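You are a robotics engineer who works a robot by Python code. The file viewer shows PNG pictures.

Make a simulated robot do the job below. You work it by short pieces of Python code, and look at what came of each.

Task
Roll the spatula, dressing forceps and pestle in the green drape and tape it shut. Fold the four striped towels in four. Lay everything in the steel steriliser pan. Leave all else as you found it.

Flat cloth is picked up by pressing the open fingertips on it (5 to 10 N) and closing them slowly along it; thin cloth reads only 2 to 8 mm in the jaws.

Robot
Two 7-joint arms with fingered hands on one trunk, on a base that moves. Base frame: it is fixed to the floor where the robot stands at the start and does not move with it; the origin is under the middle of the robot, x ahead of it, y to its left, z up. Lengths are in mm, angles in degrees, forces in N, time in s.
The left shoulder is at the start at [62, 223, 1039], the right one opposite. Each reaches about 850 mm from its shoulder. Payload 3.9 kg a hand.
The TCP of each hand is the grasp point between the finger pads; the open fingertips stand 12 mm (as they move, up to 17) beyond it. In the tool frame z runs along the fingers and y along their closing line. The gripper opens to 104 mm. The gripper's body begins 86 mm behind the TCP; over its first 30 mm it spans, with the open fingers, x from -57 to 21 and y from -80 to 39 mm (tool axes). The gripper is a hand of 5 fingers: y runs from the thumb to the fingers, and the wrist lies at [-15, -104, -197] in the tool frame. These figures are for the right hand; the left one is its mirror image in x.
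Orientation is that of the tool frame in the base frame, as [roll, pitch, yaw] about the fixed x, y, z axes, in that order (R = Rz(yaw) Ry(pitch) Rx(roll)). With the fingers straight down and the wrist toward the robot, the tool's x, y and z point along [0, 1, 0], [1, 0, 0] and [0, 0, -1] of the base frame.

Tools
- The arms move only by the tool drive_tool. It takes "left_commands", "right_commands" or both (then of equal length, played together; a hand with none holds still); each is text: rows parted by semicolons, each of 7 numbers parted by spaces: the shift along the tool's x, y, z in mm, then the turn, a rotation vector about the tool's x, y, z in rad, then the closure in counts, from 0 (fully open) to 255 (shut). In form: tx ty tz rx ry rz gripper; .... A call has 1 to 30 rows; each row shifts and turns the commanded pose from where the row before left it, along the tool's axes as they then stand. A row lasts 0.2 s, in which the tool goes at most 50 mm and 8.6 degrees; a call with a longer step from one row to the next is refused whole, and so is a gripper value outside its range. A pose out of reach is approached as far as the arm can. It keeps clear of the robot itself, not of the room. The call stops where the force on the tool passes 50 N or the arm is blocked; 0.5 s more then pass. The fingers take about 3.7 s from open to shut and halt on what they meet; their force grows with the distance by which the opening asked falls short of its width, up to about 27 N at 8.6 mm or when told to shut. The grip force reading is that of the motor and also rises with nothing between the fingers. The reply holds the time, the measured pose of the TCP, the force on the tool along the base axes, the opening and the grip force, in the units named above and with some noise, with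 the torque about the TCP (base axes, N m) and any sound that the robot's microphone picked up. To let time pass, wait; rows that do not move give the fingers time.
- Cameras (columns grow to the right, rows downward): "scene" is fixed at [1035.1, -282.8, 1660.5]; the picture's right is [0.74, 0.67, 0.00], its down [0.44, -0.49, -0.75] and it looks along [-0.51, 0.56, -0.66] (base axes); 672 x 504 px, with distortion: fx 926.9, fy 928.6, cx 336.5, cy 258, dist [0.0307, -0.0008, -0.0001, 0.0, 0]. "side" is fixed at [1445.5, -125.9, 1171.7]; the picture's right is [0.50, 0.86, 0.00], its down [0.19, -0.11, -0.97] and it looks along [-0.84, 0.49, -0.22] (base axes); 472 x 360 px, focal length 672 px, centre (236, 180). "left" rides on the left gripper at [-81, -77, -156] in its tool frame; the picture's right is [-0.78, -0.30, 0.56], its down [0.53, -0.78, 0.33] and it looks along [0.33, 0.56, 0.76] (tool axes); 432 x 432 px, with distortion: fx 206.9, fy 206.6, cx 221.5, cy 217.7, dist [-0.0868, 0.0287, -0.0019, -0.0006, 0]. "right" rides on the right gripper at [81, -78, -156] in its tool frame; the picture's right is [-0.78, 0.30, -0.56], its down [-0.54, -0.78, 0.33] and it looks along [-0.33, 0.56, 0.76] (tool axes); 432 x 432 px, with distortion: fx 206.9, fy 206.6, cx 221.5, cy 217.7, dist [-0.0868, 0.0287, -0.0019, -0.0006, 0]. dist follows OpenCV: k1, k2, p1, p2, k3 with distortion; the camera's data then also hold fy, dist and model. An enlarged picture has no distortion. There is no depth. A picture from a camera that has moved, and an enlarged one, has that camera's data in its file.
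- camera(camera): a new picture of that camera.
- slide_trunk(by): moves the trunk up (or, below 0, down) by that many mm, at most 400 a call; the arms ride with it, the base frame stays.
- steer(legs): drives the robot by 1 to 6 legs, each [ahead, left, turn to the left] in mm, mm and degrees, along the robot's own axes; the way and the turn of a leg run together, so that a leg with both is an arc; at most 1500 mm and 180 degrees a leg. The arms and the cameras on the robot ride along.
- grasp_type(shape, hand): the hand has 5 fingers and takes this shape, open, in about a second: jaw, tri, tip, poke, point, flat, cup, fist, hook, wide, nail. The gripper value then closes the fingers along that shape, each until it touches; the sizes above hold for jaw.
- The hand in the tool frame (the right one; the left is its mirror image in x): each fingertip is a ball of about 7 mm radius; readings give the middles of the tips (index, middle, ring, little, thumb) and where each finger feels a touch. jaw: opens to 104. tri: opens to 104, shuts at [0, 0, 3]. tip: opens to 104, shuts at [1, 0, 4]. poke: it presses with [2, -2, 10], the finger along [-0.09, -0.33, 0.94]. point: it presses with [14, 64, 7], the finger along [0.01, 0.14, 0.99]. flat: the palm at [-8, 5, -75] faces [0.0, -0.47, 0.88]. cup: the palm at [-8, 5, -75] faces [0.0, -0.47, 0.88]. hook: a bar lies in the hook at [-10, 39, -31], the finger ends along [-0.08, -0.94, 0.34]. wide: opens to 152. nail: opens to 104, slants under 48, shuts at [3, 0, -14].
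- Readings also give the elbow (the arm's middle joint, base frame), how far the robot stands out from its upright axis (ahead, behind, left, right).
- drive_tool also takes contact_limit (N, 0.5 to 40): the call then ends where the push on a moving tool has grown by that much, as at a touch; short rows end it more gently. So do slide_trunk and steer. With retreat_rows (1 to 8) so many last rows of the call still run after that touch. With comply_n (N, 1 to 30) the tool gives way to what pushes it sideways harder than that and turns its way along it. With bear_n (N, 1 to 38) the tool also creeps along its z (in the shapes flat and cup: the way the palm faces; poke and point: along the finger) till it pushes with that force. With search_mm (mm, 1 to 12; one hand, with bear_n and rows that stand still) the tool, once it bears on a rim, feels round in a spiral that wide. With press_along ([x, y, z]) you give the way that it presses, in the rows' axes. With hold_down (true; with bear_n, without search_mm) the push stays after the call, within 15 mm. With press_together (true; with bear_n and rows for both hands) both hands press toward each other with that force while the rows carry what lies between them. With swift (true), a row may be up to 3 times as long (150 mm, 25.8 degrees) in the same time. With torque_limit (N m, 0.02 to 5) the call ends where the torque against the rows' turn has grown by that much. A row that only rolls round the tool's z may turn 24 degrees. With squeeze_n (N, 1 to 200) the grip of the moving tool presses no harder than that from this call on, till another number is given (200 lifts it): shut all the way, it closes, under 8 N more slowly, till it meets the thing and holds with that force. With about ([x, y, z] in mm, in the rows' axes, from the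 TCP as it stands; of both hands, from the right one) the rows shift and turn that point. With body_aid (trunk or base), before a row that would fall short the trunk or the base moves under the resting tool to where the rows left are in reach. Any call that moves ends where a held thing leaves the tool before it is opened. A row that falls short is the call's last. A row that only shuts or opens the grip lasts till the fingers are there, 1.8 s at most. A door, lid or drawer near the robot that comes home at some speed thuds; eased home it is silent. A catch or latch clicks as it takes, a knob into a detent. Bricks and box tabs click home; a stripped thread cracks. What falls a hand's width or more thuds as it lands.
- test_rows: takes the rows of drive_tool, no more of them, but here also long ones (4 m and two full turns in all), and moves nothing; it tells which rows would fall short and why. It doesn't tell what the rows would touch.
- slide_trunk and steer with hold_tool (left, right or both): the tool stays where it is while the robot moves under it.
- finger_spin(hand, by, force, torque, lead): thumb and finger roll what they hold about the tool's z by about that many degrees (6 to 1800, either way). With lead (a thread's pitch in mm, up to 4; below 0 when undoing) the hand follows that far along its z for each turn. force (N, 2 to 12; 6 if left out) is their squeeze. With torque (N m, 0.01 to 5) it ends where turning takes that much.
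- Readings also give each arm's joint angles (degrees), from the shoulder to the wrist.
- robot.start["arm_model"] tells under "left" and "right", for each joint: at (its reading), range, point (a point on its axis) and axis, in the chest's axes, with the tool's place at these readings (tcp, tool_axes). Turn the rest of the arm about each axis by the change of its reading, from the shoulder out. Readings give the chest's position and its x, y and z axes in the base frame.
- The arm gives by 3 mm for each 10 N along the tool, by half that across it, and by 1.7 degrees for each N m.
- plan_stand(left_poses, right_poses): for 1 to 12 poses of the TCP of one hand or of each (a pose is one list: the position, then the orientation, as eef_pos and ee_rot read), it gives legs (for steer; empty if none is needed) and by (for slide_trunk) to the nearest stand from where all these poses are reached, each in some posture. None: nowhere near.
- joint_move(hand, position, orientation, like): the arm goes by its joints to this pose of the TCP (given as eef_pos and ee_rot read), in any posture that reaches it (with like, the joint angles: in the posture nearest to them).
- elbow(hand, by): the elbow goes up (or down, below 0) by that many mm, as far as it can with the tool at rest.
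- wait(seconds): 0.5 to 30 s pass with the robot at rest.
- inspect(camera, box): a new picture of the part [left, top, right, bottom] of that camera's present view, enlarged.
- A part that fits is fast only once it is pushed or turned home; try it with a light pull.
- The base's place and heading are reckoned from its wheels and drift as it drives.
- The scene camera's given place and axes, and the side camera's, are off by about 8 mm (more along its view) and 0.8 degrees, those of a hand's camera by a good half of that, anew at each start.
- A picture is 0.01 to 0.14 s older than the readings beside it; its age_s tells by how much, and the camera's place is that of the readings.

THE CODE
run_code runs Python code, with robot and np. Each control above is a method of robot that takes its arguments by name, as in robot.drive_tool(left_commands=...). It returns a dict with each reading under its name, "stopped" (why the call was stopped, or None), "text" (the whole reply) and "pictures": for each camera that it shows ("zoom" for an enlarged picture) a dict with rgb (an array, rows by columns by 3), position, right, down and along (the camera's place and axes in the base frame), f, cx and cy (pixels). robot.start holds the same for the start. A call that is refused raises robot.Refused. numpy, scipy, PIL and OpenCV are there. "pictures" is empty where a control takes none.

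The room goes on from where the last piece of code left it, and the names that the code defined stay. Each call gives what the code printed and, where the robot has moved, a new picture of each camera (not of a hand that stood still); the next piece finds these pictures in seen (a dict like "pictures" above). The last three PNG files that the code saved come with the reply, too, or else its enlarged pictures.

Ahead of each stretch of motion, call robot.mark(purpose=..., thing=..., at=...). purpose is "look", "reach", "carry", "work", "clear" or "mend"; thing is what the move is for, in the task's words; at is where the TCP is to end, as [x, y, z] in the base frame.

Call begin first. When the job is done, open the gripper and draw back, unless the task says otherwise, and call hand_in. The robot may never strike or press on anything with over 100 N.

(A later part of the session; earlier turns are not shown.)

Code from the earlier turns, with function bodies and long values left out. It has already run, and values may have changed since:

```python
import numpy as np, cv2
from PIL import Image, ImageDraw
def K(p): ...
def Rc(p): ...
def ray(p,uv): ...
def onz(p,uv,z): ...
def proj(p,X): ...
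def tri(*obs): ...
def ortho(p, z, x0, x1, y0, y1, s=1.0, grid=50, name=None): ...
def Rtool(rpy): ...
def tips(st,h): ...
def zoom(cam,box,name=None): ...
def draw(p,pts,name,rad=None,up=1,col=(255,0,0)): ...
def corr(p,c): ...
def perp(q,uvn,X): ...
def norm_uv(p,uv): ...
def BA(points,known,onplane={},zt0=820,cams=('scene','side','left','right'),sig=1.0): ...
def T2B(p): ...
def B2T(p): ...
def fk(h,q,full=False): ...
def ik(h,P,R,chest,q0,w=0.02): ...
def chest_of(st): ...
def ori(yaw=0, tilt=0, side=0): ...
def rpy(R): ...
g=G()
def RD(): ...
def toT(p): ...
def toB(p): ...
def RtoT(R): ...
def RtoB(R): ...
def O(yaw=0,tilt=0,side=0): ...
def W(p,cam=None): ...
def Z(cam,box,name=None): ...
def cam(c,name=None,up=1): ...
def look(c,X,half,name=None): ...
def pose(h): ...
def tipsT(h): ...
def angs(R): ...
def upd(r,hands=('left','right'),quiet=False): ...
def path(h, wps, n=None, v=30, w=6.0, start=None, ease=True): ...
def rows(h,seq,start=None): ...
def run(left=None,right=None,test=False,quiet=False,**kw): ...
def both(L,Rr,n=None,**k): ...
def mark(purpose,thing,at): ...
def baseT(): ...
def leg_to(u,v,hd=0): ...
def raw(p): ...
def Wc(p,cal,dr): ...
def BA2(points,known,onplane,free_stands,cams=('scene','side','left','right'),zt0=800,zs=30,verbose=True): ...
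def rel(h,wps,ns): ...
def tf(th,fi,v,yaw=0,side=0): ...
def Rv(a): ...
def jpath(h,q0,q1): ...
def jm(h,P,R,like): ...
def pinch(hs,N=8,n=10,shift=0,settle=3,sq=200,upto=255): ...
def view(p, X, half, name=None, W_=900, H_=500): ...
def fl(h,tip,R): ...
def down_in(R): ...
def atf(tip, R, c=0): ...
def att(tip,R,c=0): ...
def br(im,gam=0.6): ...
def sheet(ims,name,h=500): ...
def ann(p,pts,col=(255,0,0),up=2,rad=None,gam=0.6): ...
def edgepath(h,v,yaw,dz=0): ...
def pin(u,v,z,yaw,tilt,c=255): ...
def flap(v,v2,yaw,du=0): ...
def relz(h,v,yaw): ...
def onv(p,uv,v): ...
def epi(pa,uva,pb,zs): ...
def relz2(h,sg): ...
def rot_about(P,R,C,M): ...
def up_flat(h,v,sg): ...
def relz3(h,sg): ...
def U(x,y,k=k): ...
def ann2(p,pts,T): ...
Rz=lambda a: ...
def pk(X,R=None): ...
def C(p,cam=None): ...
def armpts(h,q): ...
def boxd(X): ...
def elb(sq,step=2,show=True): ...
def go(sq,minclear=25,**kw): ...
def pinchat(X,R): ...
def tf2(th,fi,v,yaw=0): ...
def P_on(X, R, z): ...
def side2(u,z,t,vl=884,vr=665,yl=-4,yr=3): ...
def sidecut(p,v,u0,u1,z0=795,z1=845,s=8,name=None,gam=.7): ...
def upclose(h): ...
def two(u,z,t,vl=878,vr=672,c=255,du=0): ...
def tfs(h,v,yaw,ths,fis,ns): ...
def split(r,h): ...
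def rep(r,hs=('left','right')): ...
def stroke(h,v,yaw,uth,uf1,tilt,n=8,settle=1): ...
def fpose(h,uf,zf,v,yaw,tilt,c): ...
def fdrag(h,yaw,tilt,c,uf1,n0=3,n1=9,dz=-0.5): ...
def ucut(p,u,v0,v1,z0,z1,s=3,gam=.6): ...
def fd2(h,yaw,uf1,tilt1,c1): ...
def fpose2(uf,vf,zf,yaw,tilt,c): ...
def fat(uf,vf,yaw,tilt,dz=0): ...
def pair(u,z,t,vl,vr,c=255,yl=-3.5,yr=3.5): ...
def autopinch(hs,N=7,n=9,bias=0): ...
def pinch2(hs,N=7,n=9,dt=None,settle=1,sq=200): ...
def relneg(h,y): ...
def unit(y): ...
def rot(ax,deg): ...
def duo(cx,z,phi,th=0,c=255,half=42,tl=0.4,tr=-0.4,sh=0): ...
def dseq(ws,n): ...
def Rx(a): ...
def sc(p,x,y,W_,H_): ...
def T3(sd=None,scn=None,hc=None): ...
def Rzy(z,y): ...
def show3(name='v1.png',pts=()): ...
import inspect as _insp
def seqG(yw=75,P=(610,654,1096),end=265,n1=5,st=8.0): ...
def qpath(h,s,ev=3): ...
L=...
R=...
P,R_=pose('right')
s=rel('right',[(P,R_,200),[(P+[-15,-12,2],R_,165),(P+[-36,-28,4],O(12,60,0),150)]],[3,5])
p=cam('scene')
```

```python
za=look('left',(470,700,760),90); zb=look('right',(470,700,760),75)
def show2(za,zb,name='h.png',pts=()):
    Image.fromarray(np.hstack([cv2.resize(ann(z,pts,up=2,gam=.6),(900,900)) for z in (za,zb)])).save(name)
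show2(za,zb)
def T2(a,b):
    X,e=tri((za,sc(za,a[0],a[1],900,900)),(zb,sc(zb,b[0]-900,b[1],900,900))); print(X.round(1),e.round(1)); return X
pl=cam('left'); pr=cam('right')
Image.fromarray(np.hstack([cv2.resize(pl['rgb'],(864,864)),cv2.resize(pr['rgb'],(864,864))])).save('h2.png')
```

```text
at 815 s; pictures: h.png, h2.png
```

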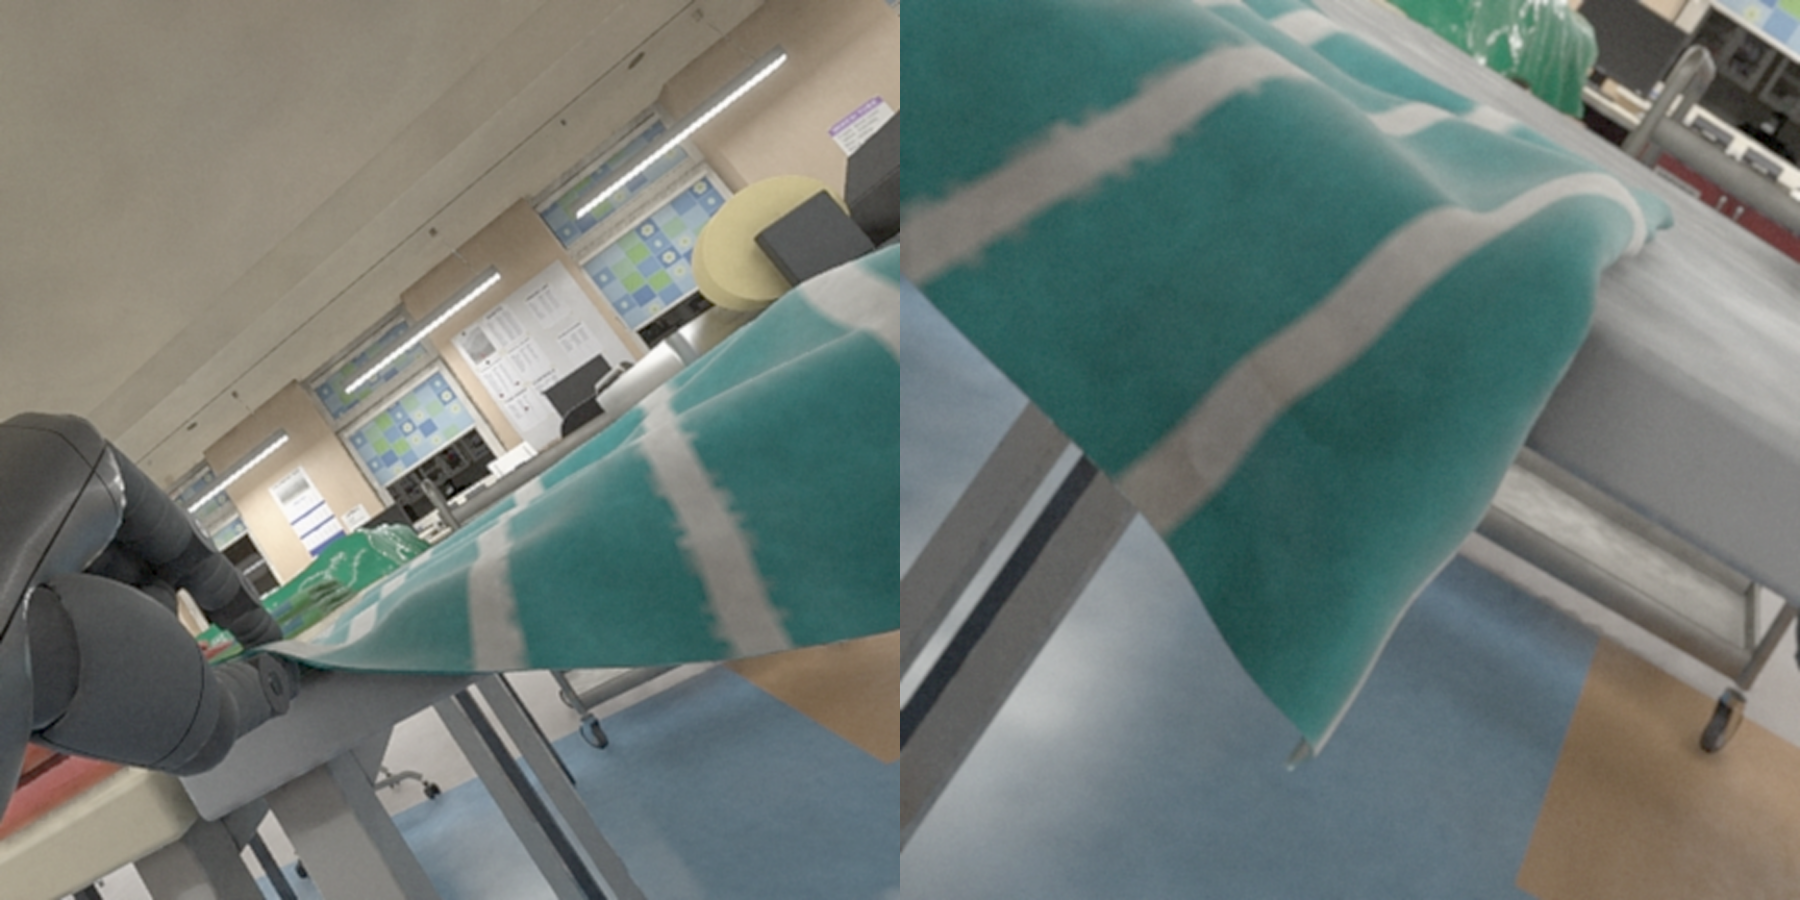

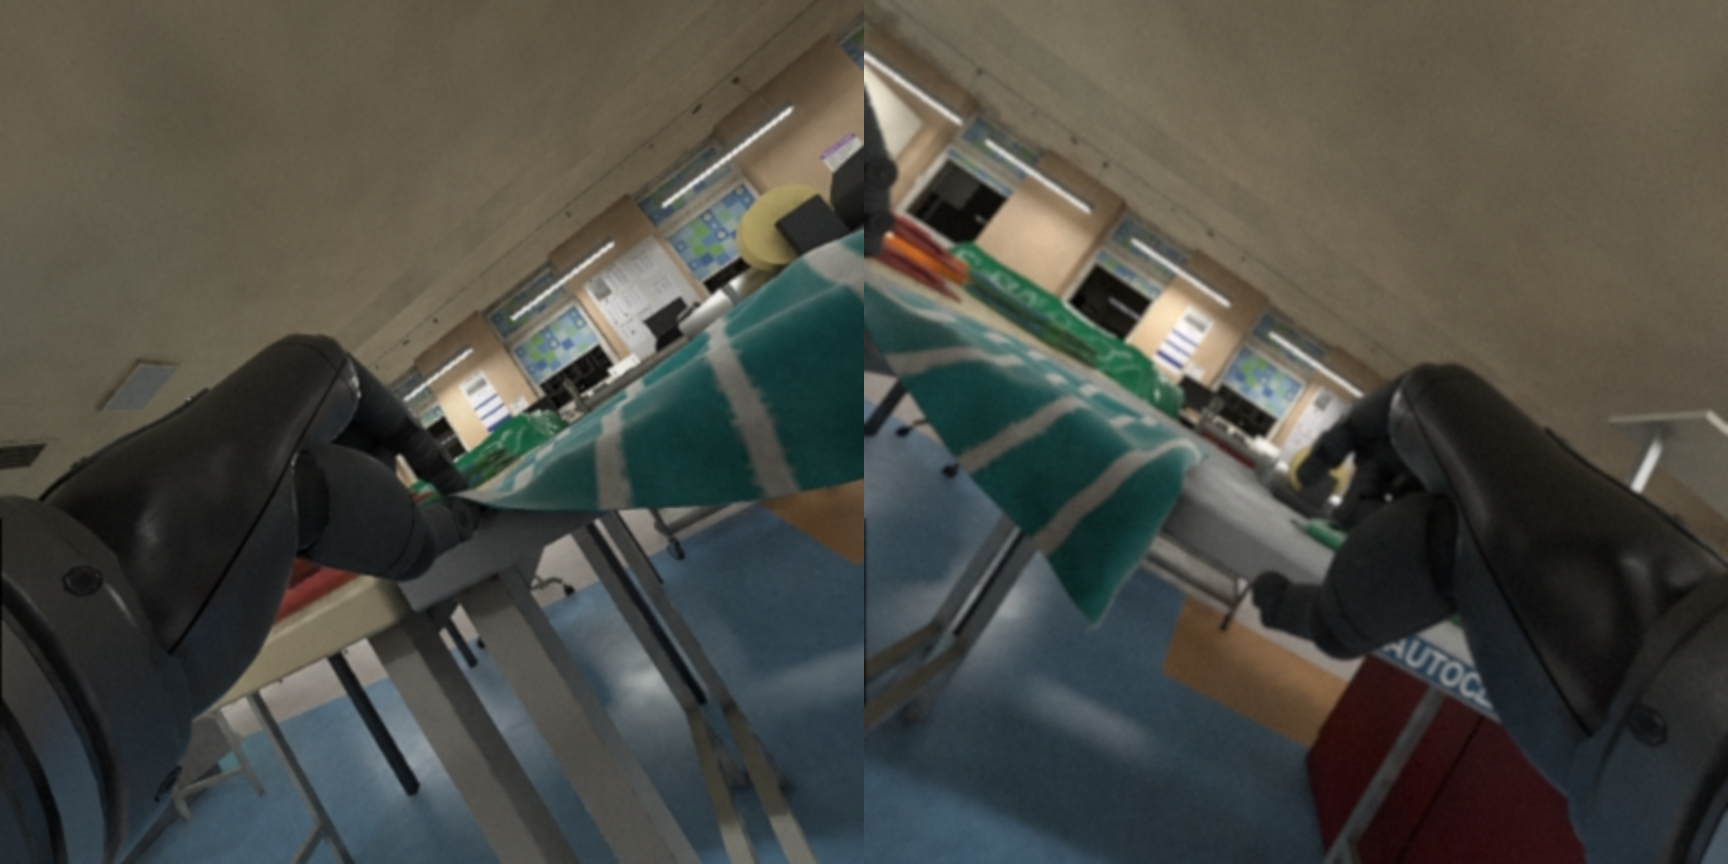

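```python
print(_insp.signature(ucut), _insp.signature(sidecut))
pl=cam('left'); pr=cam('right')
def TH(a,b):
    X,e=tri((pl,sc(pl,a[0],a[1],864,864)),(pr,sc(pr,b[0]-864,b[1],864,864))); print(X.round(1),e.round(1)); return X
TH((779,495),(958,466)); TH((617,509),(897,371))
for px in [(1140,508),(1315,750),(1290,770),(1400,620),(1480,520),(1590,320),(1225,640)]:
    print(px,[np.round(ucut(zb,sc(zb,px[0]-900,px[1],900,900),u_)) for u_ in (455,465,475,490)])
print(toT(zb['position']))
```

```text
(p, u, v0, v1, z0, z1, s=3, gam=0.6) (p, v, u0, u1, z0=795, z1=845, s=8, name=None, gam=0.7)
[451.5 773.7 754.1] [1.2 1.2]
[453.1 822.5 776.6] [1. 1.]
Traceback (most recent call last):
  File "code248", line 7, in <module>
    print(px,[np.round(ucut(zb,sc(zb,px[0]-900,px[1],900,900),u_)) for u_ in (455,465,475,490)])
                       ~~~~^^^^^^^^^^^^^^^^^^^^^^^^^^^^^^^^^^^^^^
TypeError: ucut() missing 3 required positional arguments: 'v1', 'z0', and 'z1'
at 815 s; pictures: none, as the robot has not moved
```

```python
def rayT(p,px):
    d=np.array(p['along'])+(px[0]-p['cx'])/p['f']*np.array(p['right'])+(px[1]-p['cy'])/p['f']*np.array(p['down'])
    o=np.array(p['position'],float); a=toT(o); b=toT(o+d*100); return a,(b-a)/np.linalg.norm(b-a)
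def onplane(p,px,ax,val):
    o,d=rayT(p,px); return o+d*(val-o[ax])/d[ax]
for px in [(905,285),(1140,508),(1315,750),(1290,770),(1400,620),(1480,520),(1590,320),(1225,640)]:
    print(px,[np.round(onplane(zb,sc(zb,px[0]-900,px[1],900,900),0,u_)) for u_ in (452,465,475,490)])
print(toT(zb['position']))
```

```text
(905, 285) [array([452., 657., 795.]), array([465., 661., 791.]), array([475., 664., 787.]), array([490., 668., 781.])]
(1140, 508) [array([452., 636., 788.]), array([465., 637., 782.]), array([475., 637., 778.]), array([490., 639., 772.])]
(1315, 750) [array([452., 614., 777.]), array([465., 613., 770.]), array([475., 611., 764.]), array([490., 609., 756.])]
(1290, 770) [array([452., 615., 774.]), array([465., 613., 767.]), array([475., 612., 762.]), array([490., 611., 753.])]
(1400, 620) [array([452., 614., 789.]), array([465., 613., 783.]), array([475., 611., 779.]), array([490., 610., 772.])]
(1480, 520) [array([452., 613., 799.]), array([465., 612., 794.]), array([475., 610., 791.]), array([490., 608., 786.])]
(1590, 320) [array([452., 615., 817.]), array([465., 613., 815.]), array([475., 612., 814.]), array([490., 610., 811.])]
(1225, 640) [array([452., 625., 782.]), array([465., 625., 775.]), array([475., 624., 770.]), array([490., 624., 763.])]
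[344.8 627.2 834.3]
at 815 s; pictures: none, as the robot has not moved
```

```python
print(zb['position'], zb.keys())
def rayT(p,px):
    d=np.array(p['along'])+(px[0]-p['cx'])/p['f']*np.array(p['right'])+(px[1]-p['cy'])/p['f']*np.array(p['down'])
    return np.array(p['position'],float),d/np.linalg.norm(d)
for px in [(905,285),(1140,508),(1315,750),(1290,770),(1400,620),(1480,520),(1590,320),(1225,640)]:
    print(px,[np.round(onplane(zb,sc(zb,px[0]-900,px[1],900,900),0,u_)) for u_ in (452,465,475,490)])
```

```text
[235.5 668.7 834.3] dict_keys(['position', 'right', 'down', 'along', 'f', 'cx', 'cy', 'age_s', 'rgb', 'cam', 'corr', 'T', 'raw'])
(905, 285) [array([452., 769., 751.]), array([465., 775., 746.]), array([475., 780., 742.]), array([490., 787., 736.])]
(1140, 508) [array([452., 721., 738.]), array([465., 724., 733.]), array([475., 727., 728.]), array([490., 730., 722.])]
(1315, 750) [array([452., 677., 718.]), array([465., 677., 712.]), array([475., 678., 706.]), array([490., 678., 698.])]
(1290, 770) [array([452., 678., 714.]), array([465., 679., 707.]), array([475., 679., 701.]), array([490., 680., 693.])]
(1400, 620) [array([452., 677., 743.]), array([465., 677., 737.]), array([475., 678., 733.]), array([490., 678., 727.])]
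(1480, 520) [array([452., 675., 763.]), array([465., 675., 758.]), array([475., 676., 755.]), array([490., 676., 750.])]
(1590, 320) [array([452., 678., 800.]), array([465., 679., 798.]), array([475., 679., 797.]), array([490., 680., 794.])]
(1225, 640) [array([452., 698., 727.]), array([465., 700., 720.]), array([475., 702., 715.]), array([490., 704., 708.])]
at 815 s; pictures: none, as the robot has not moved
```

```python
mark('mend','teal striped towel: take its edge beside the left hand',(365,770,800))
L=rel('left',[[((440,884,822),O(-8,66,0),255),((418,884,826),O(-18,70,0),255)]],[12])
R=rel('right',[[((385,680,810),O(30,65,0),150),((362,760,797),O(50,72,0),150)]],[12])
def cams_dist(L,R):
    d=[]
    for (P,Rl,_),(Q,Rr,_) in zip(L,R):
        a=[P+Rl@np.array(x) for x in ([-81,-77,-156],[15,-104,-197],[0,-40,-100])]; b=[Q+Rr@np.array(x) for x in ([81,-78,-156],[-15,-104,-197],[0,-40,-100])]
        d.append(min(np.linalg.norm(x-y) for x in a for y in b))
    return np.round(min(d))
print(cams_dist(L,R)); print(elb({'left':L,'right':R}))
print(robot.test_rows(left_commands=rows('left',L),right_commands=rows('right',R))['text'][:600])
```

```text
147.0
left arm clearance 195 at row 0 [236. 900. 815.] | end elbow [ 146. 1228.  934.] q [   1.   51.  -75.  116. -109.  -70.  124.] ikerr 0.0
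right arm clearance 199 at row 11 [232. 582. 759.] | end elbow [127. 335. 899.] q [ -4.  42. -66. 107.  34.  46. -23.] ikerr 0.0
195.1968960515252
every row is in reach
left fingertips at the last pose, as now bent (base frame): [[272.0, 931.0, 831.0], [213.0, 950.0, 844.0], [209.0, 968.0, 844.0], [205.0, 981.0, 844.0], [266.0, 933.0, 818.0]]
right fingertips at the last pose, as now bent (base frame): [[238.0, 814.0, 823.0], [215.0, 760.0, 808.0], [225.0, 744.0, 807.0], [231.0, 732.0, 808.0], [228.0, 798.0, 768.0]]
at 815 s; pictures: scene, side
```

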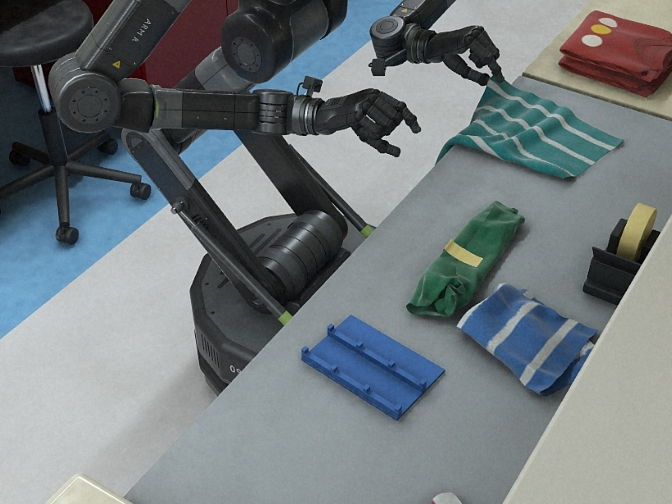

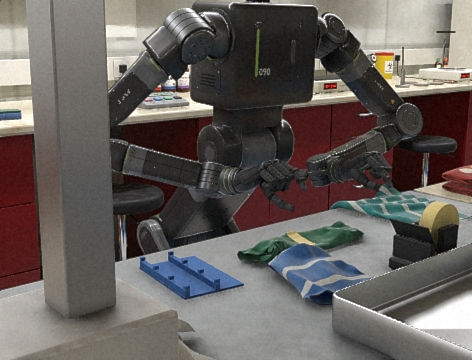

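```python
r=go({'left':L,'right':R})
z1=look('side',(420,800,800),110); z2=look('scene',(440,790,800),130); z3=look('right',(420,800,790),100)
show3('v1.png')
pl=cam('left'); pr=cam('right')
Image.fromarray(np.hstack([cv2.resize(pl['rgb'],(864,864)),cv2.resize(pr['rgb'],(864,864))])).save('h2.png')
```

```text
left arm clearance 195 at row 0 [236. 900. 815.] | end elbow [ 146. 1228.  934.] q [   1.   51.  -75.  116. -109.  -70.  124.] ikerr 0.0
right arm clearance 199 at row 11 [232. 582. 759.] | end elbow [127. 335. 899.] q [ -4.  42. -66. 107.  34.  46. -23.] ikerr 0.0
t 817.8 stopped: None
  left [418.2 884.5 826. ] ang [-17.5  70.2  -0.3] F [ 0.6 -0.3  0. ] open 5.0 ff 9.6 q [33, 49, -115, 116, -96, -92, 118]
  right [362.2 760.4 796.3] ang [50.2 72.  -0.3] F [1.4 1.8 2.5] open 42.7 ff 0.1 q [-4, 42, -66, 107, 34, 47, -23]
   left joints allow a turn about the tool's z of [120.0, -140.0]
   right joints allow a turn about the tool's z of [50.0, -220.0]
   stops so far 1
at 819 s; pictures: scene, right, left, side, v1.png, h2.png
```

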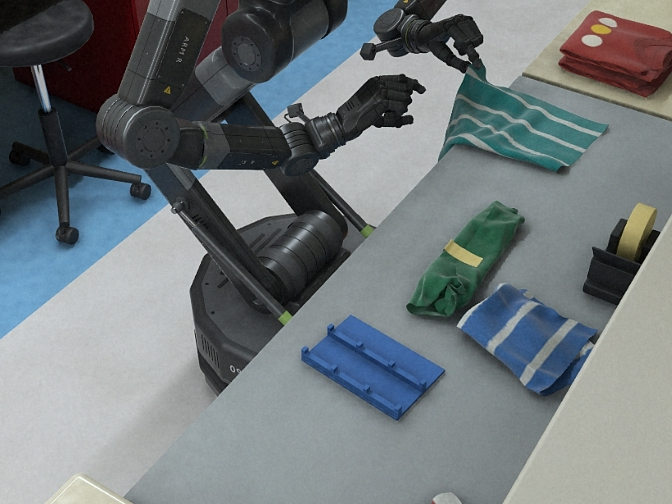

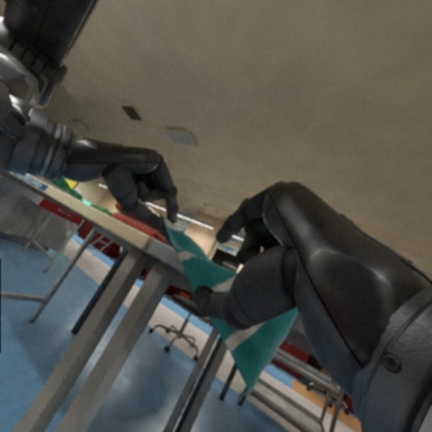

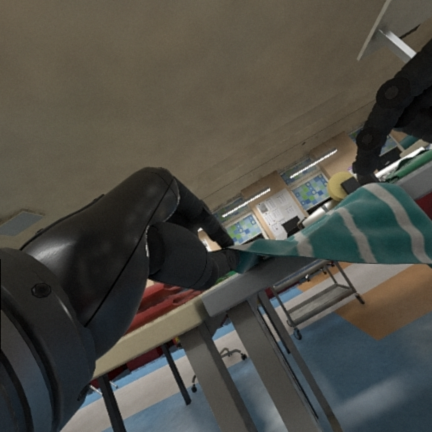

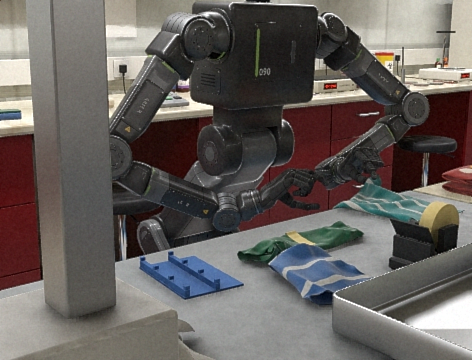

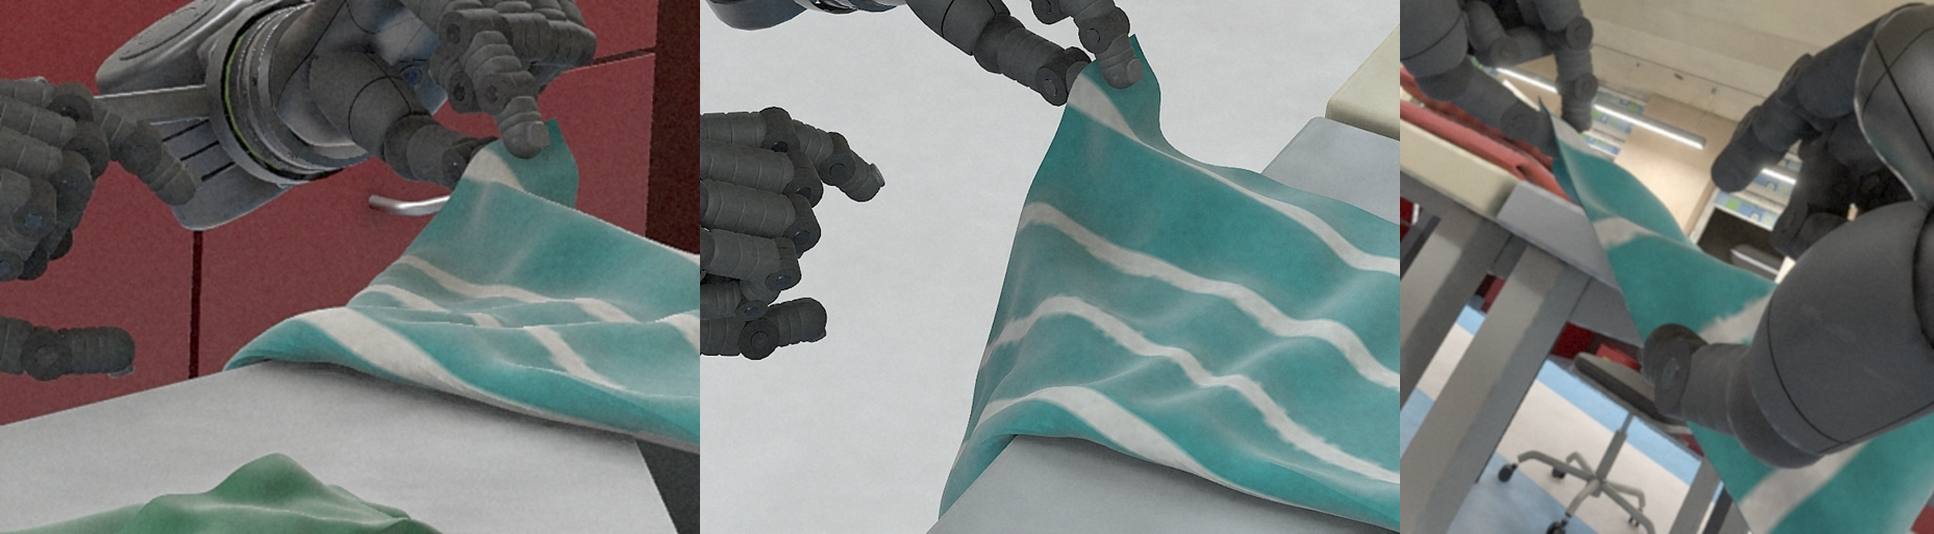

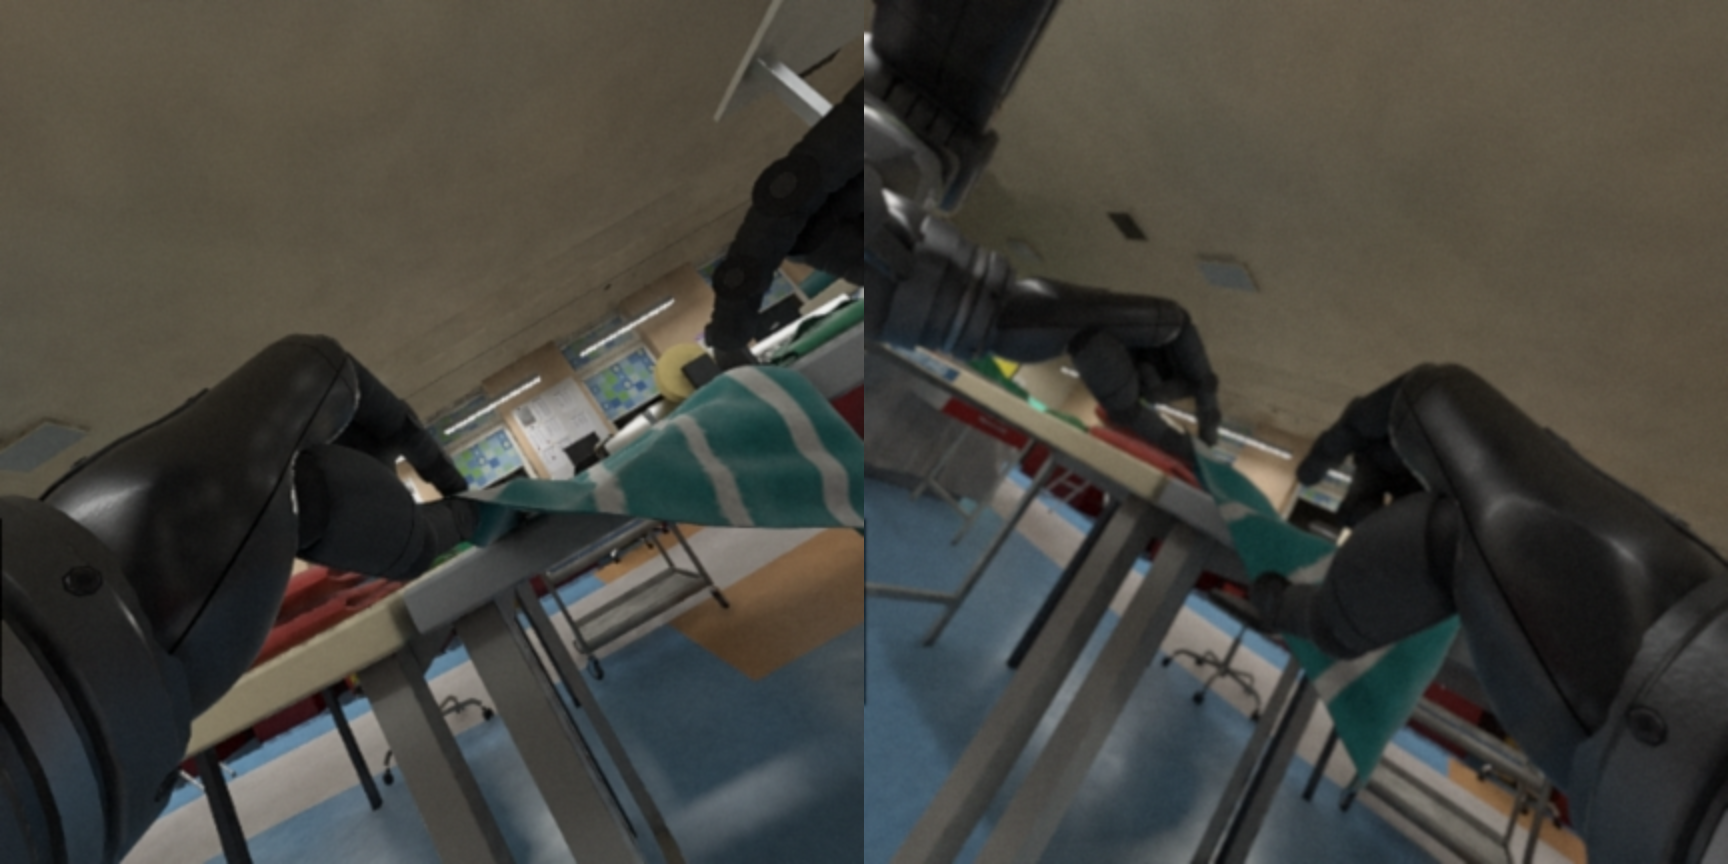

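```python
TH((610,512),(1222,516)); TH((840,526),(1322,690)); T3(scn=(1020,222),hc=(1601,240))
print(tipsT('right').round(), tipsT('left').round())
for u_ in (430,445,460): print(onplane(pl,sc(pl,738,524,864,864),0,u_).round(), onplane(pr,sc(pr,1366-864,782,864,864),0,u_).round())
p=cam('scene'); im=ortho(p,803,380,800,560,960,2.0,50,'o.png')
```

```text
[410.7 828.  785.6] [1.5 1.5]
[440.3 736.  726.7] [0.9 0.9]
[410.4 827.6 786.2] [2.6 2.6]
[[371. 771. 822.]
 [339. 720. 807.]
 [347. 703. 807.]
 [350. 690. 808.]
 [358. 756. 767.]] [[422. 881. 832.]
 [367. 909. 844.]
 [366. 927. 844.]
 [365. 941. 844.]
 [417. 884. 820.]]
[430. 782. 757.] [430. 702. 710.]
[445. 776. 754.] [445. 703. 706.]
[460. 769. 750.] [460. 704. 701.]
at 819 s; pictures: o.png
```

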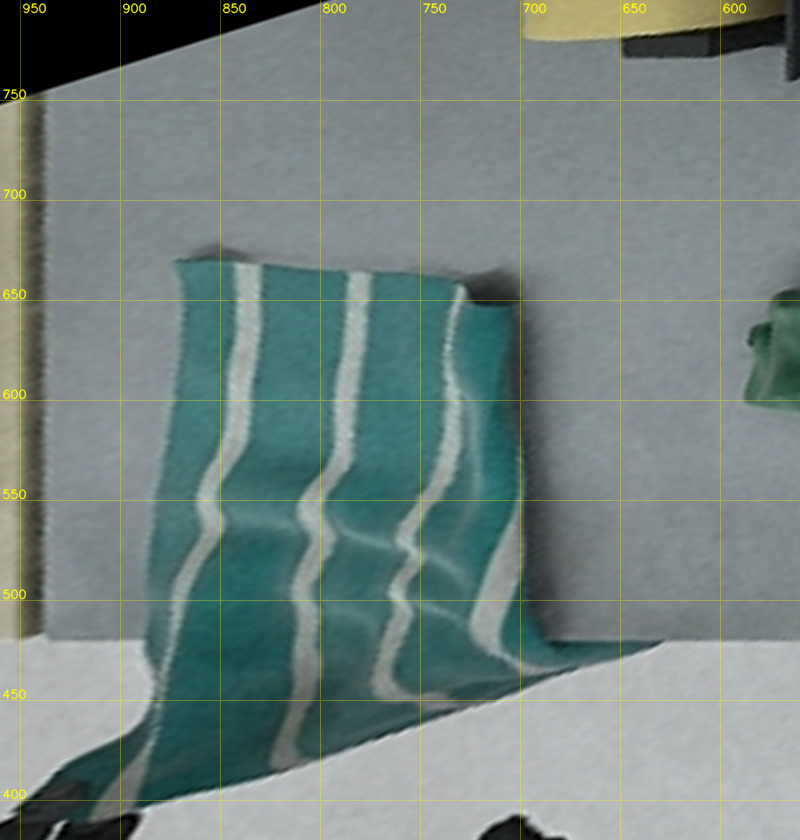

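```python
def tipat(th,R_,c):
    sep=118-.408*c
    return np.array(th,float)-R_@np.array([0,-sep/2,3]),R_,c
mark('mend','teal striped towel: slide along its edge to the corner',(418,750,800))
Ra=O(35,75,0)
s=rel('right',[[tipat((395,785,750),O(42,74,0),150),tipat((432,812,757),Ra,150)],[tipat((432,812,774),Ra,185),tipat((431,812,785),Ra,234)],tipat((431,812,785),Ra,234),[tipat((427,780,788),O(30,75,0),234),tipat((421,748,790),O(25,75,0),234)]],[7,6,2,8])
print(cams_dist([(*pose('left'),0)]*len(s),s))
r=go({'right':s})
z1=look('side',(420,770,800),110); z2=look('scene',(440,770,800),130); z3=look('right',(420,760,790),100)
show3('v1.png')
pl=cam('left'); pr=cam('right')
Image.fromarray(np.hstack([cv2.resize(pl['rgb'],(864,864)),cv2.resize(pr['rgb'],(864,864))])).save('h2.png')
```

```text
93.0
right arm clearance 165 at row 6 [266. 678. 735.] | end elbow [105. 391. 866.] q [ -8.  30. -61. 103.  50.  55. -46.] ikerr 0.0
t 824.0 stopped: stopped in row 23 (right hand): the held thing left the tool; the commanded pose is now the measured one
  right [421.2 750.6 802.2] ang [25.8 75.  -0.4] F [1.4 2.5 2. ] open 7.1 ff 0.0 q [-13, 27, -54, 103, 42, 51, -41]
   right joints allow a turn about the tool's z of [40.0, -250.0]
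   stops so far 1
   stopped in row 23 (right hand) the held thing left the tool; the commanded pose is now the measured one
at 825 s; pictures: scene, right, side, v1.png, h2.png
```

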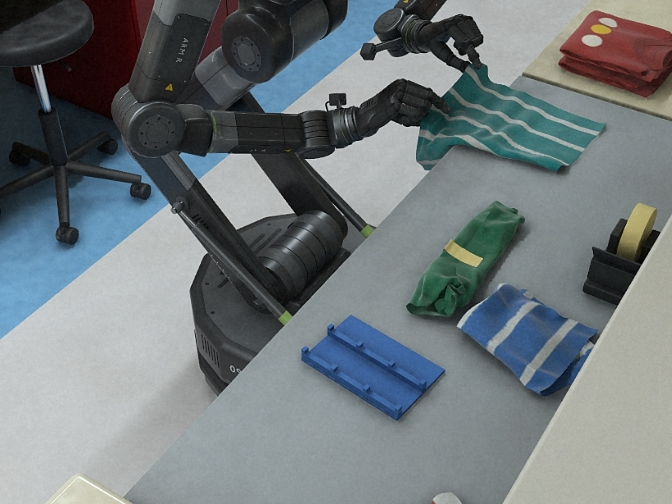

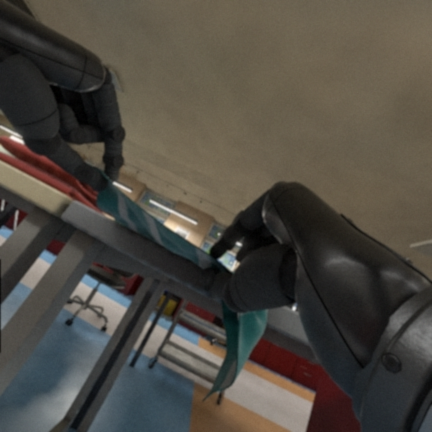

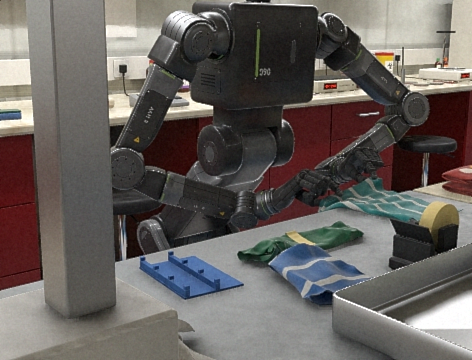

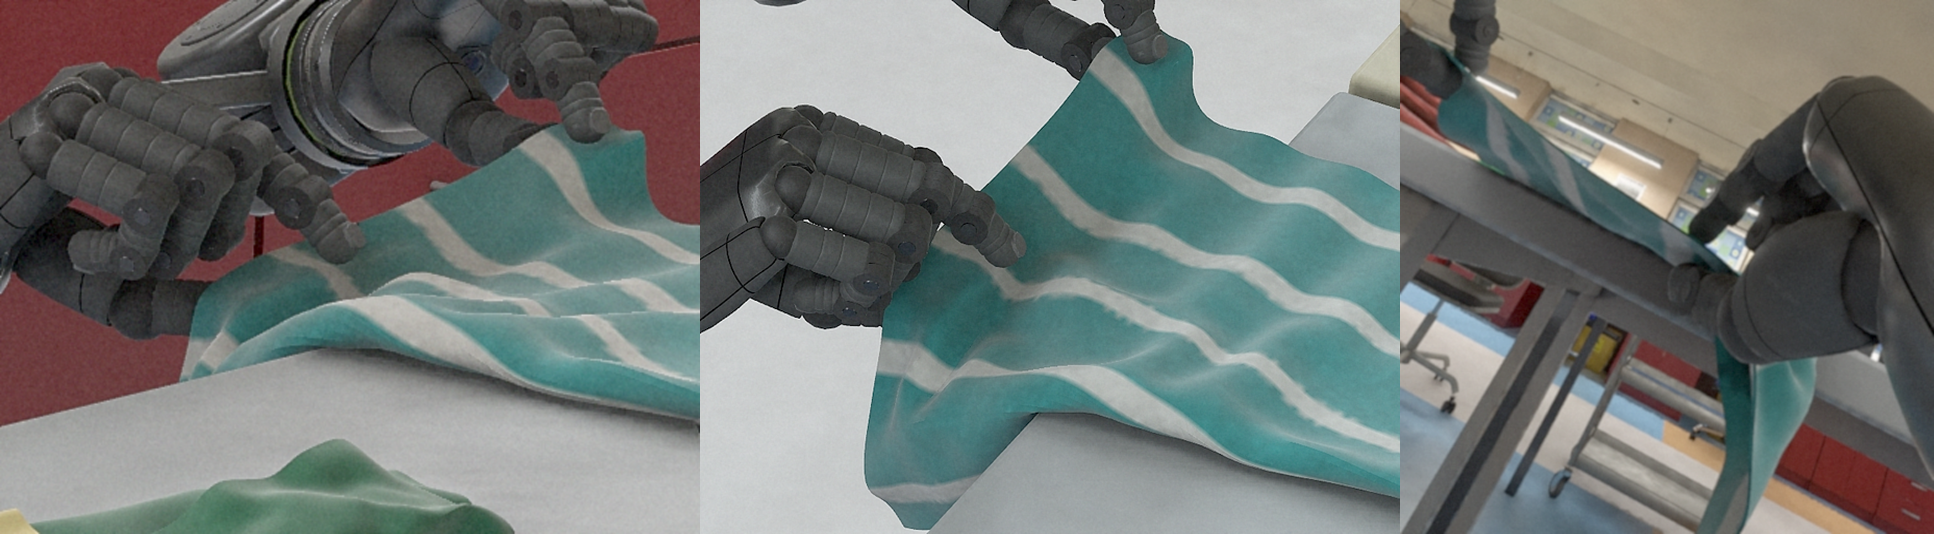

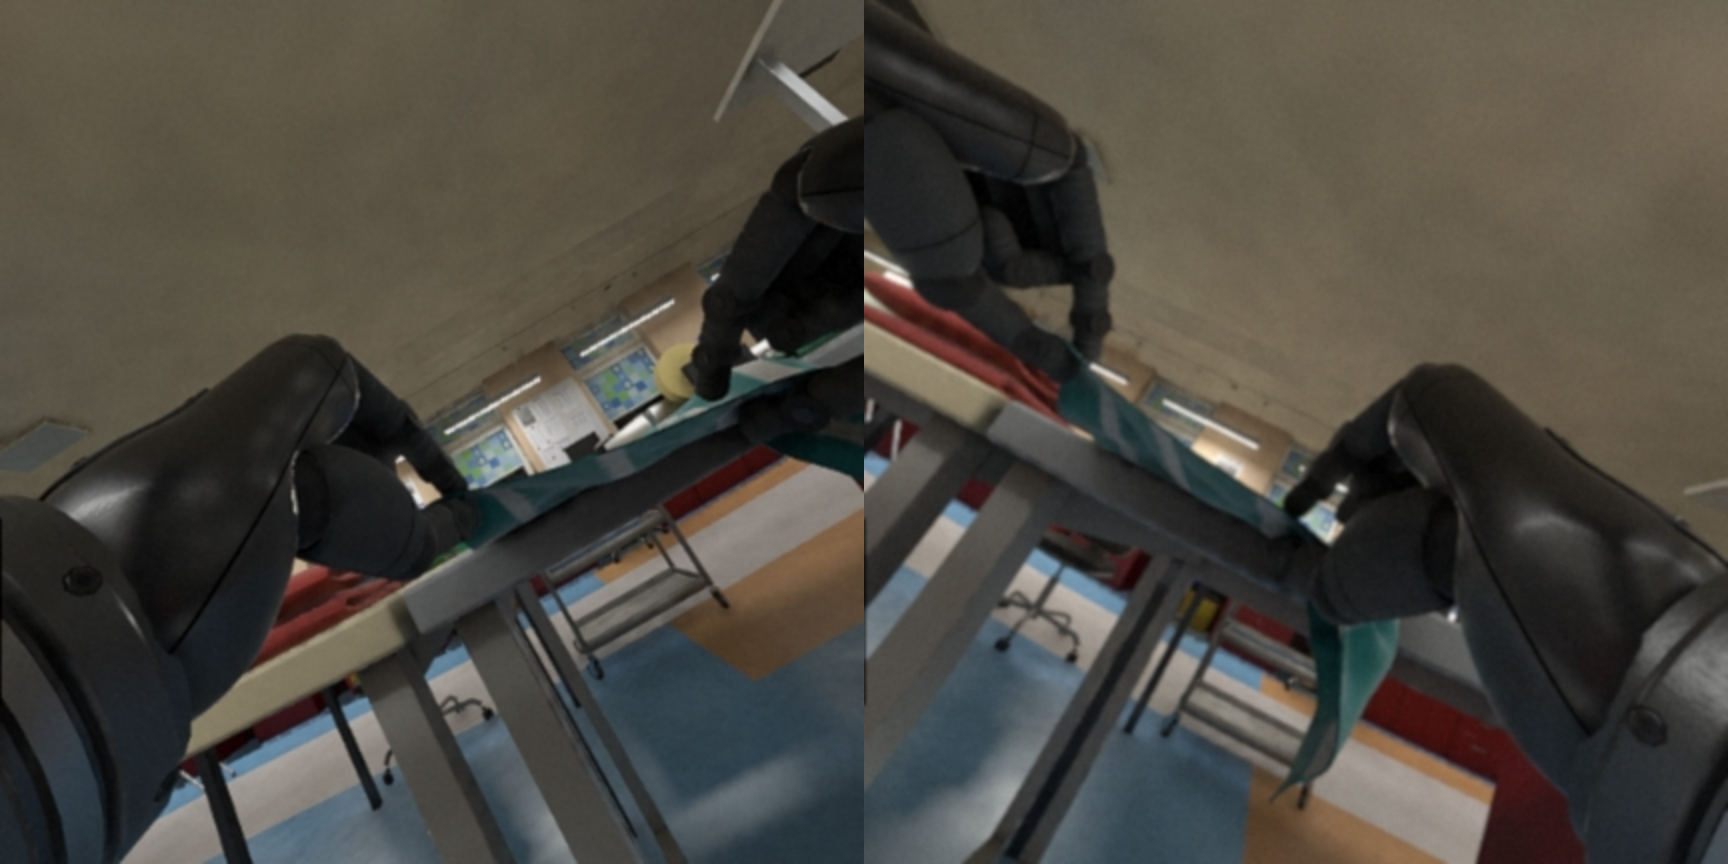

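```python
T3((402,206),(1019,158)); T3((290,252),(942,236)); T3((193,364),(882,357)); T3((545,135),(1094,64))
print(tipsT('right').round())
p=cam('scene'); im=ortho(p,803,340,760,560,960,2.0,50,'o.png')
```

```text
[403.  814.4 810.4] [0.6 0.6]
[397.3 766.4 800.9] [0.5 0.5]
[397.  723.6 771.6] [0.3 0.3]
[405.9 876.2 823.4] [3.3 3.3]
[[427. 755. 812.]
 [383. 723. 811.]
 [382. 704. 810.]
 [381. 690. 810.]
 [421. 751. 789.]]
at 825 s; pictures: o.png
```

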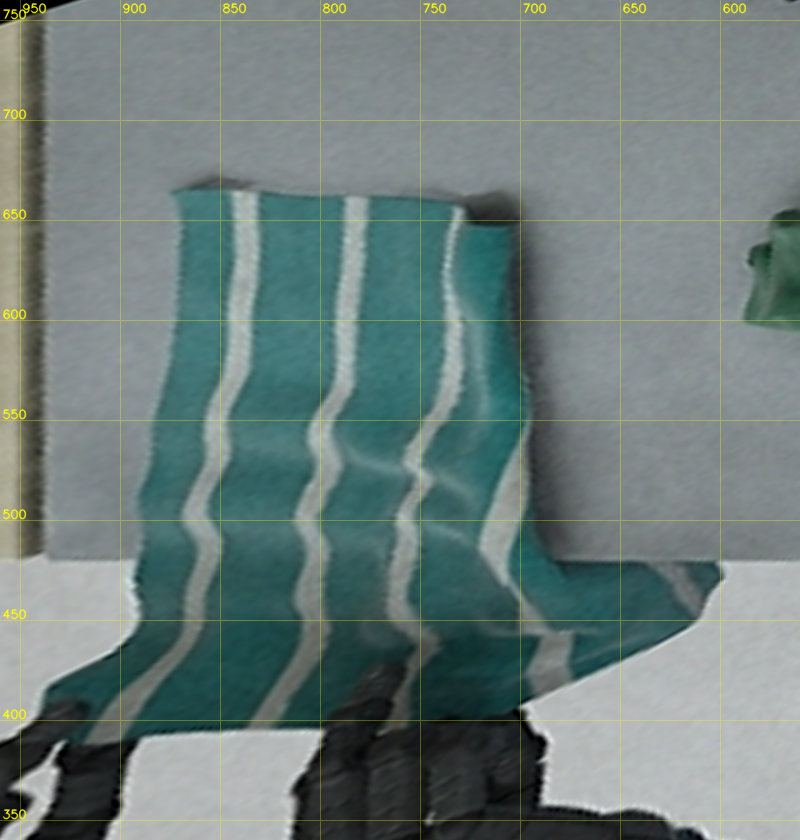

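```python
g.grip['right']=234
s=rel('right',[[tipat((416,715,790),O(18,73,0),234),tipat((412,685,791),O(12,72,0),234),tipat((409,656,792),O(8,70,0),234)]],[11])
r=go({'right':s})
if r and r['stopped']:
    print('cont'); g.grip['right']=234
z1=look('side',(420,690,800),110); z2=look('scene',(440,700,800),130); z3=look('right',(410,660,790),80)
show3('v1.png')
```

```text
right arm clearance 202 at row 0 [229. 643. 753.] | end elbow [ 66. 362. 892.] q [-17.  36. -56. 111.  61.  65. -59.] ikerr 0.0
t 827.1 stopped: None
  right [409.9 656.4 803.3] ang [ 8.5 69.8 -0.6] F [1.3 2.3 1.4] open 7.1 ff 0.0 q [-27, 29, -42, 111, 50, 55, -51]
   right joints allow a turn about the tool's z of [30.0, -130.0]
   stops so far 1
at 827 s; pictures: scene, right, side, v1.png
```

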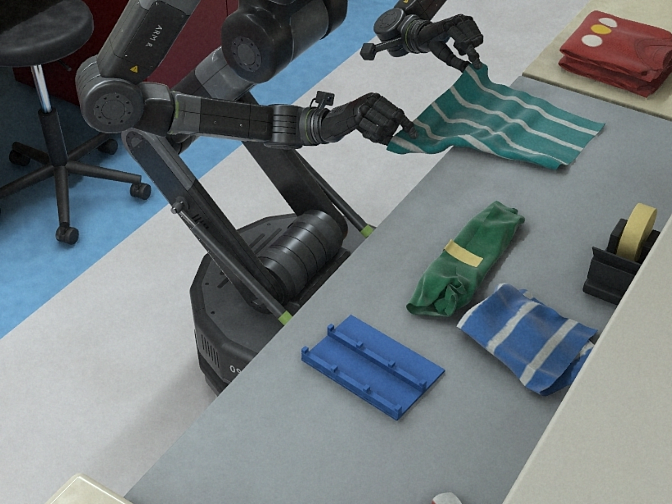

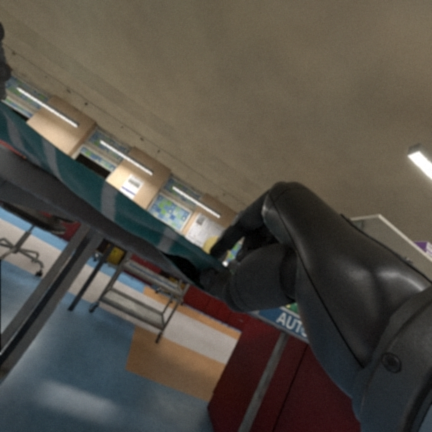

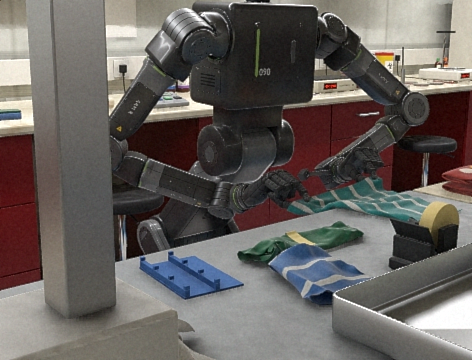

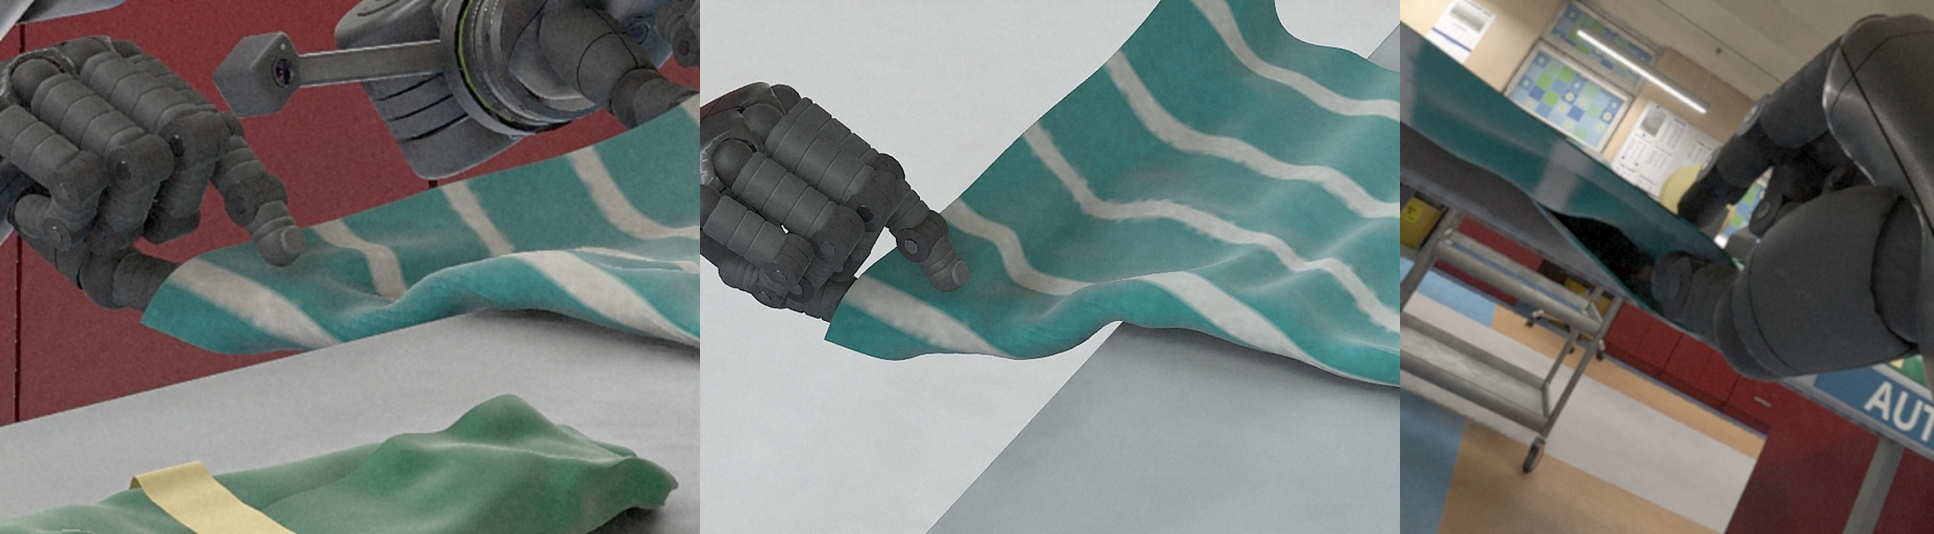

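```python
T3((140,321),(825,340)); T3((186,264),(852,292)); T3((322,225),(950,205)); T3((460,183),(1031,131)); T3((582,150),(1117,57))
print(tipsT('right').round())
```

```text
[382.3 634.1 784.5] [0. 0.]
[386.9 647.4 800.9] [1.7 1.7]
[393.9 704.7 807.2] [0.8 0.8]
[399.6 761.3 812.4] [1.3 1.3]
[406.5 815.8 817.6] [0.4 0.4]
[[418. 659. 812.]
 [366. 641. 816.]
 [360. 624. 816.]
 [354. 611. 817.]
 [409. 656. 790.]]
at 827 s; pictures: none, as the robot has not moved
```

```python
mark('mend','teal striped towel: pinch the corner',(398,639,806))
Rb=O(5,70,0)
s=rel('right',[tipat((397,639,794),Rb,234),tipat((397,639,798),Rb,255),tipat((397,639,798),Rb,255)],[3,2,2])
r=run(right=s,squeeze_n=9)
print(g.st['right_fingertips'])
z1=look('side',(410,660,800),70); z2=look('scene',(410,660,800),70); z3=look('right',(400,640,800),60)
show3('v1.png')
```

```text
t 829.5 stopped: None
  right [396.5 638.9 805.3] ang [ 4.5 70.2  0.9] F [1.7 2.  1.3] open 0.0 ff 2.5 q [-29, 30, -42, 112, 50, 59, -51]
   left_mean force [0.5, -0.24, 0.06]
   right_mean force [1.31, 2.27, 1.16]
   right joints allow a turn about the tool's z of [20.0, -120.0]
   stops so far 1
[[2.0, 5.2, 3.9], [-9.2, -4.3, -53.1], [-25.2, -6.0, -60.6], [-36.0, -7.0, -65.4], [0.1, -6.8, 2.5]]
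at 831 s; pictures: scene, right, side, v1.png
```

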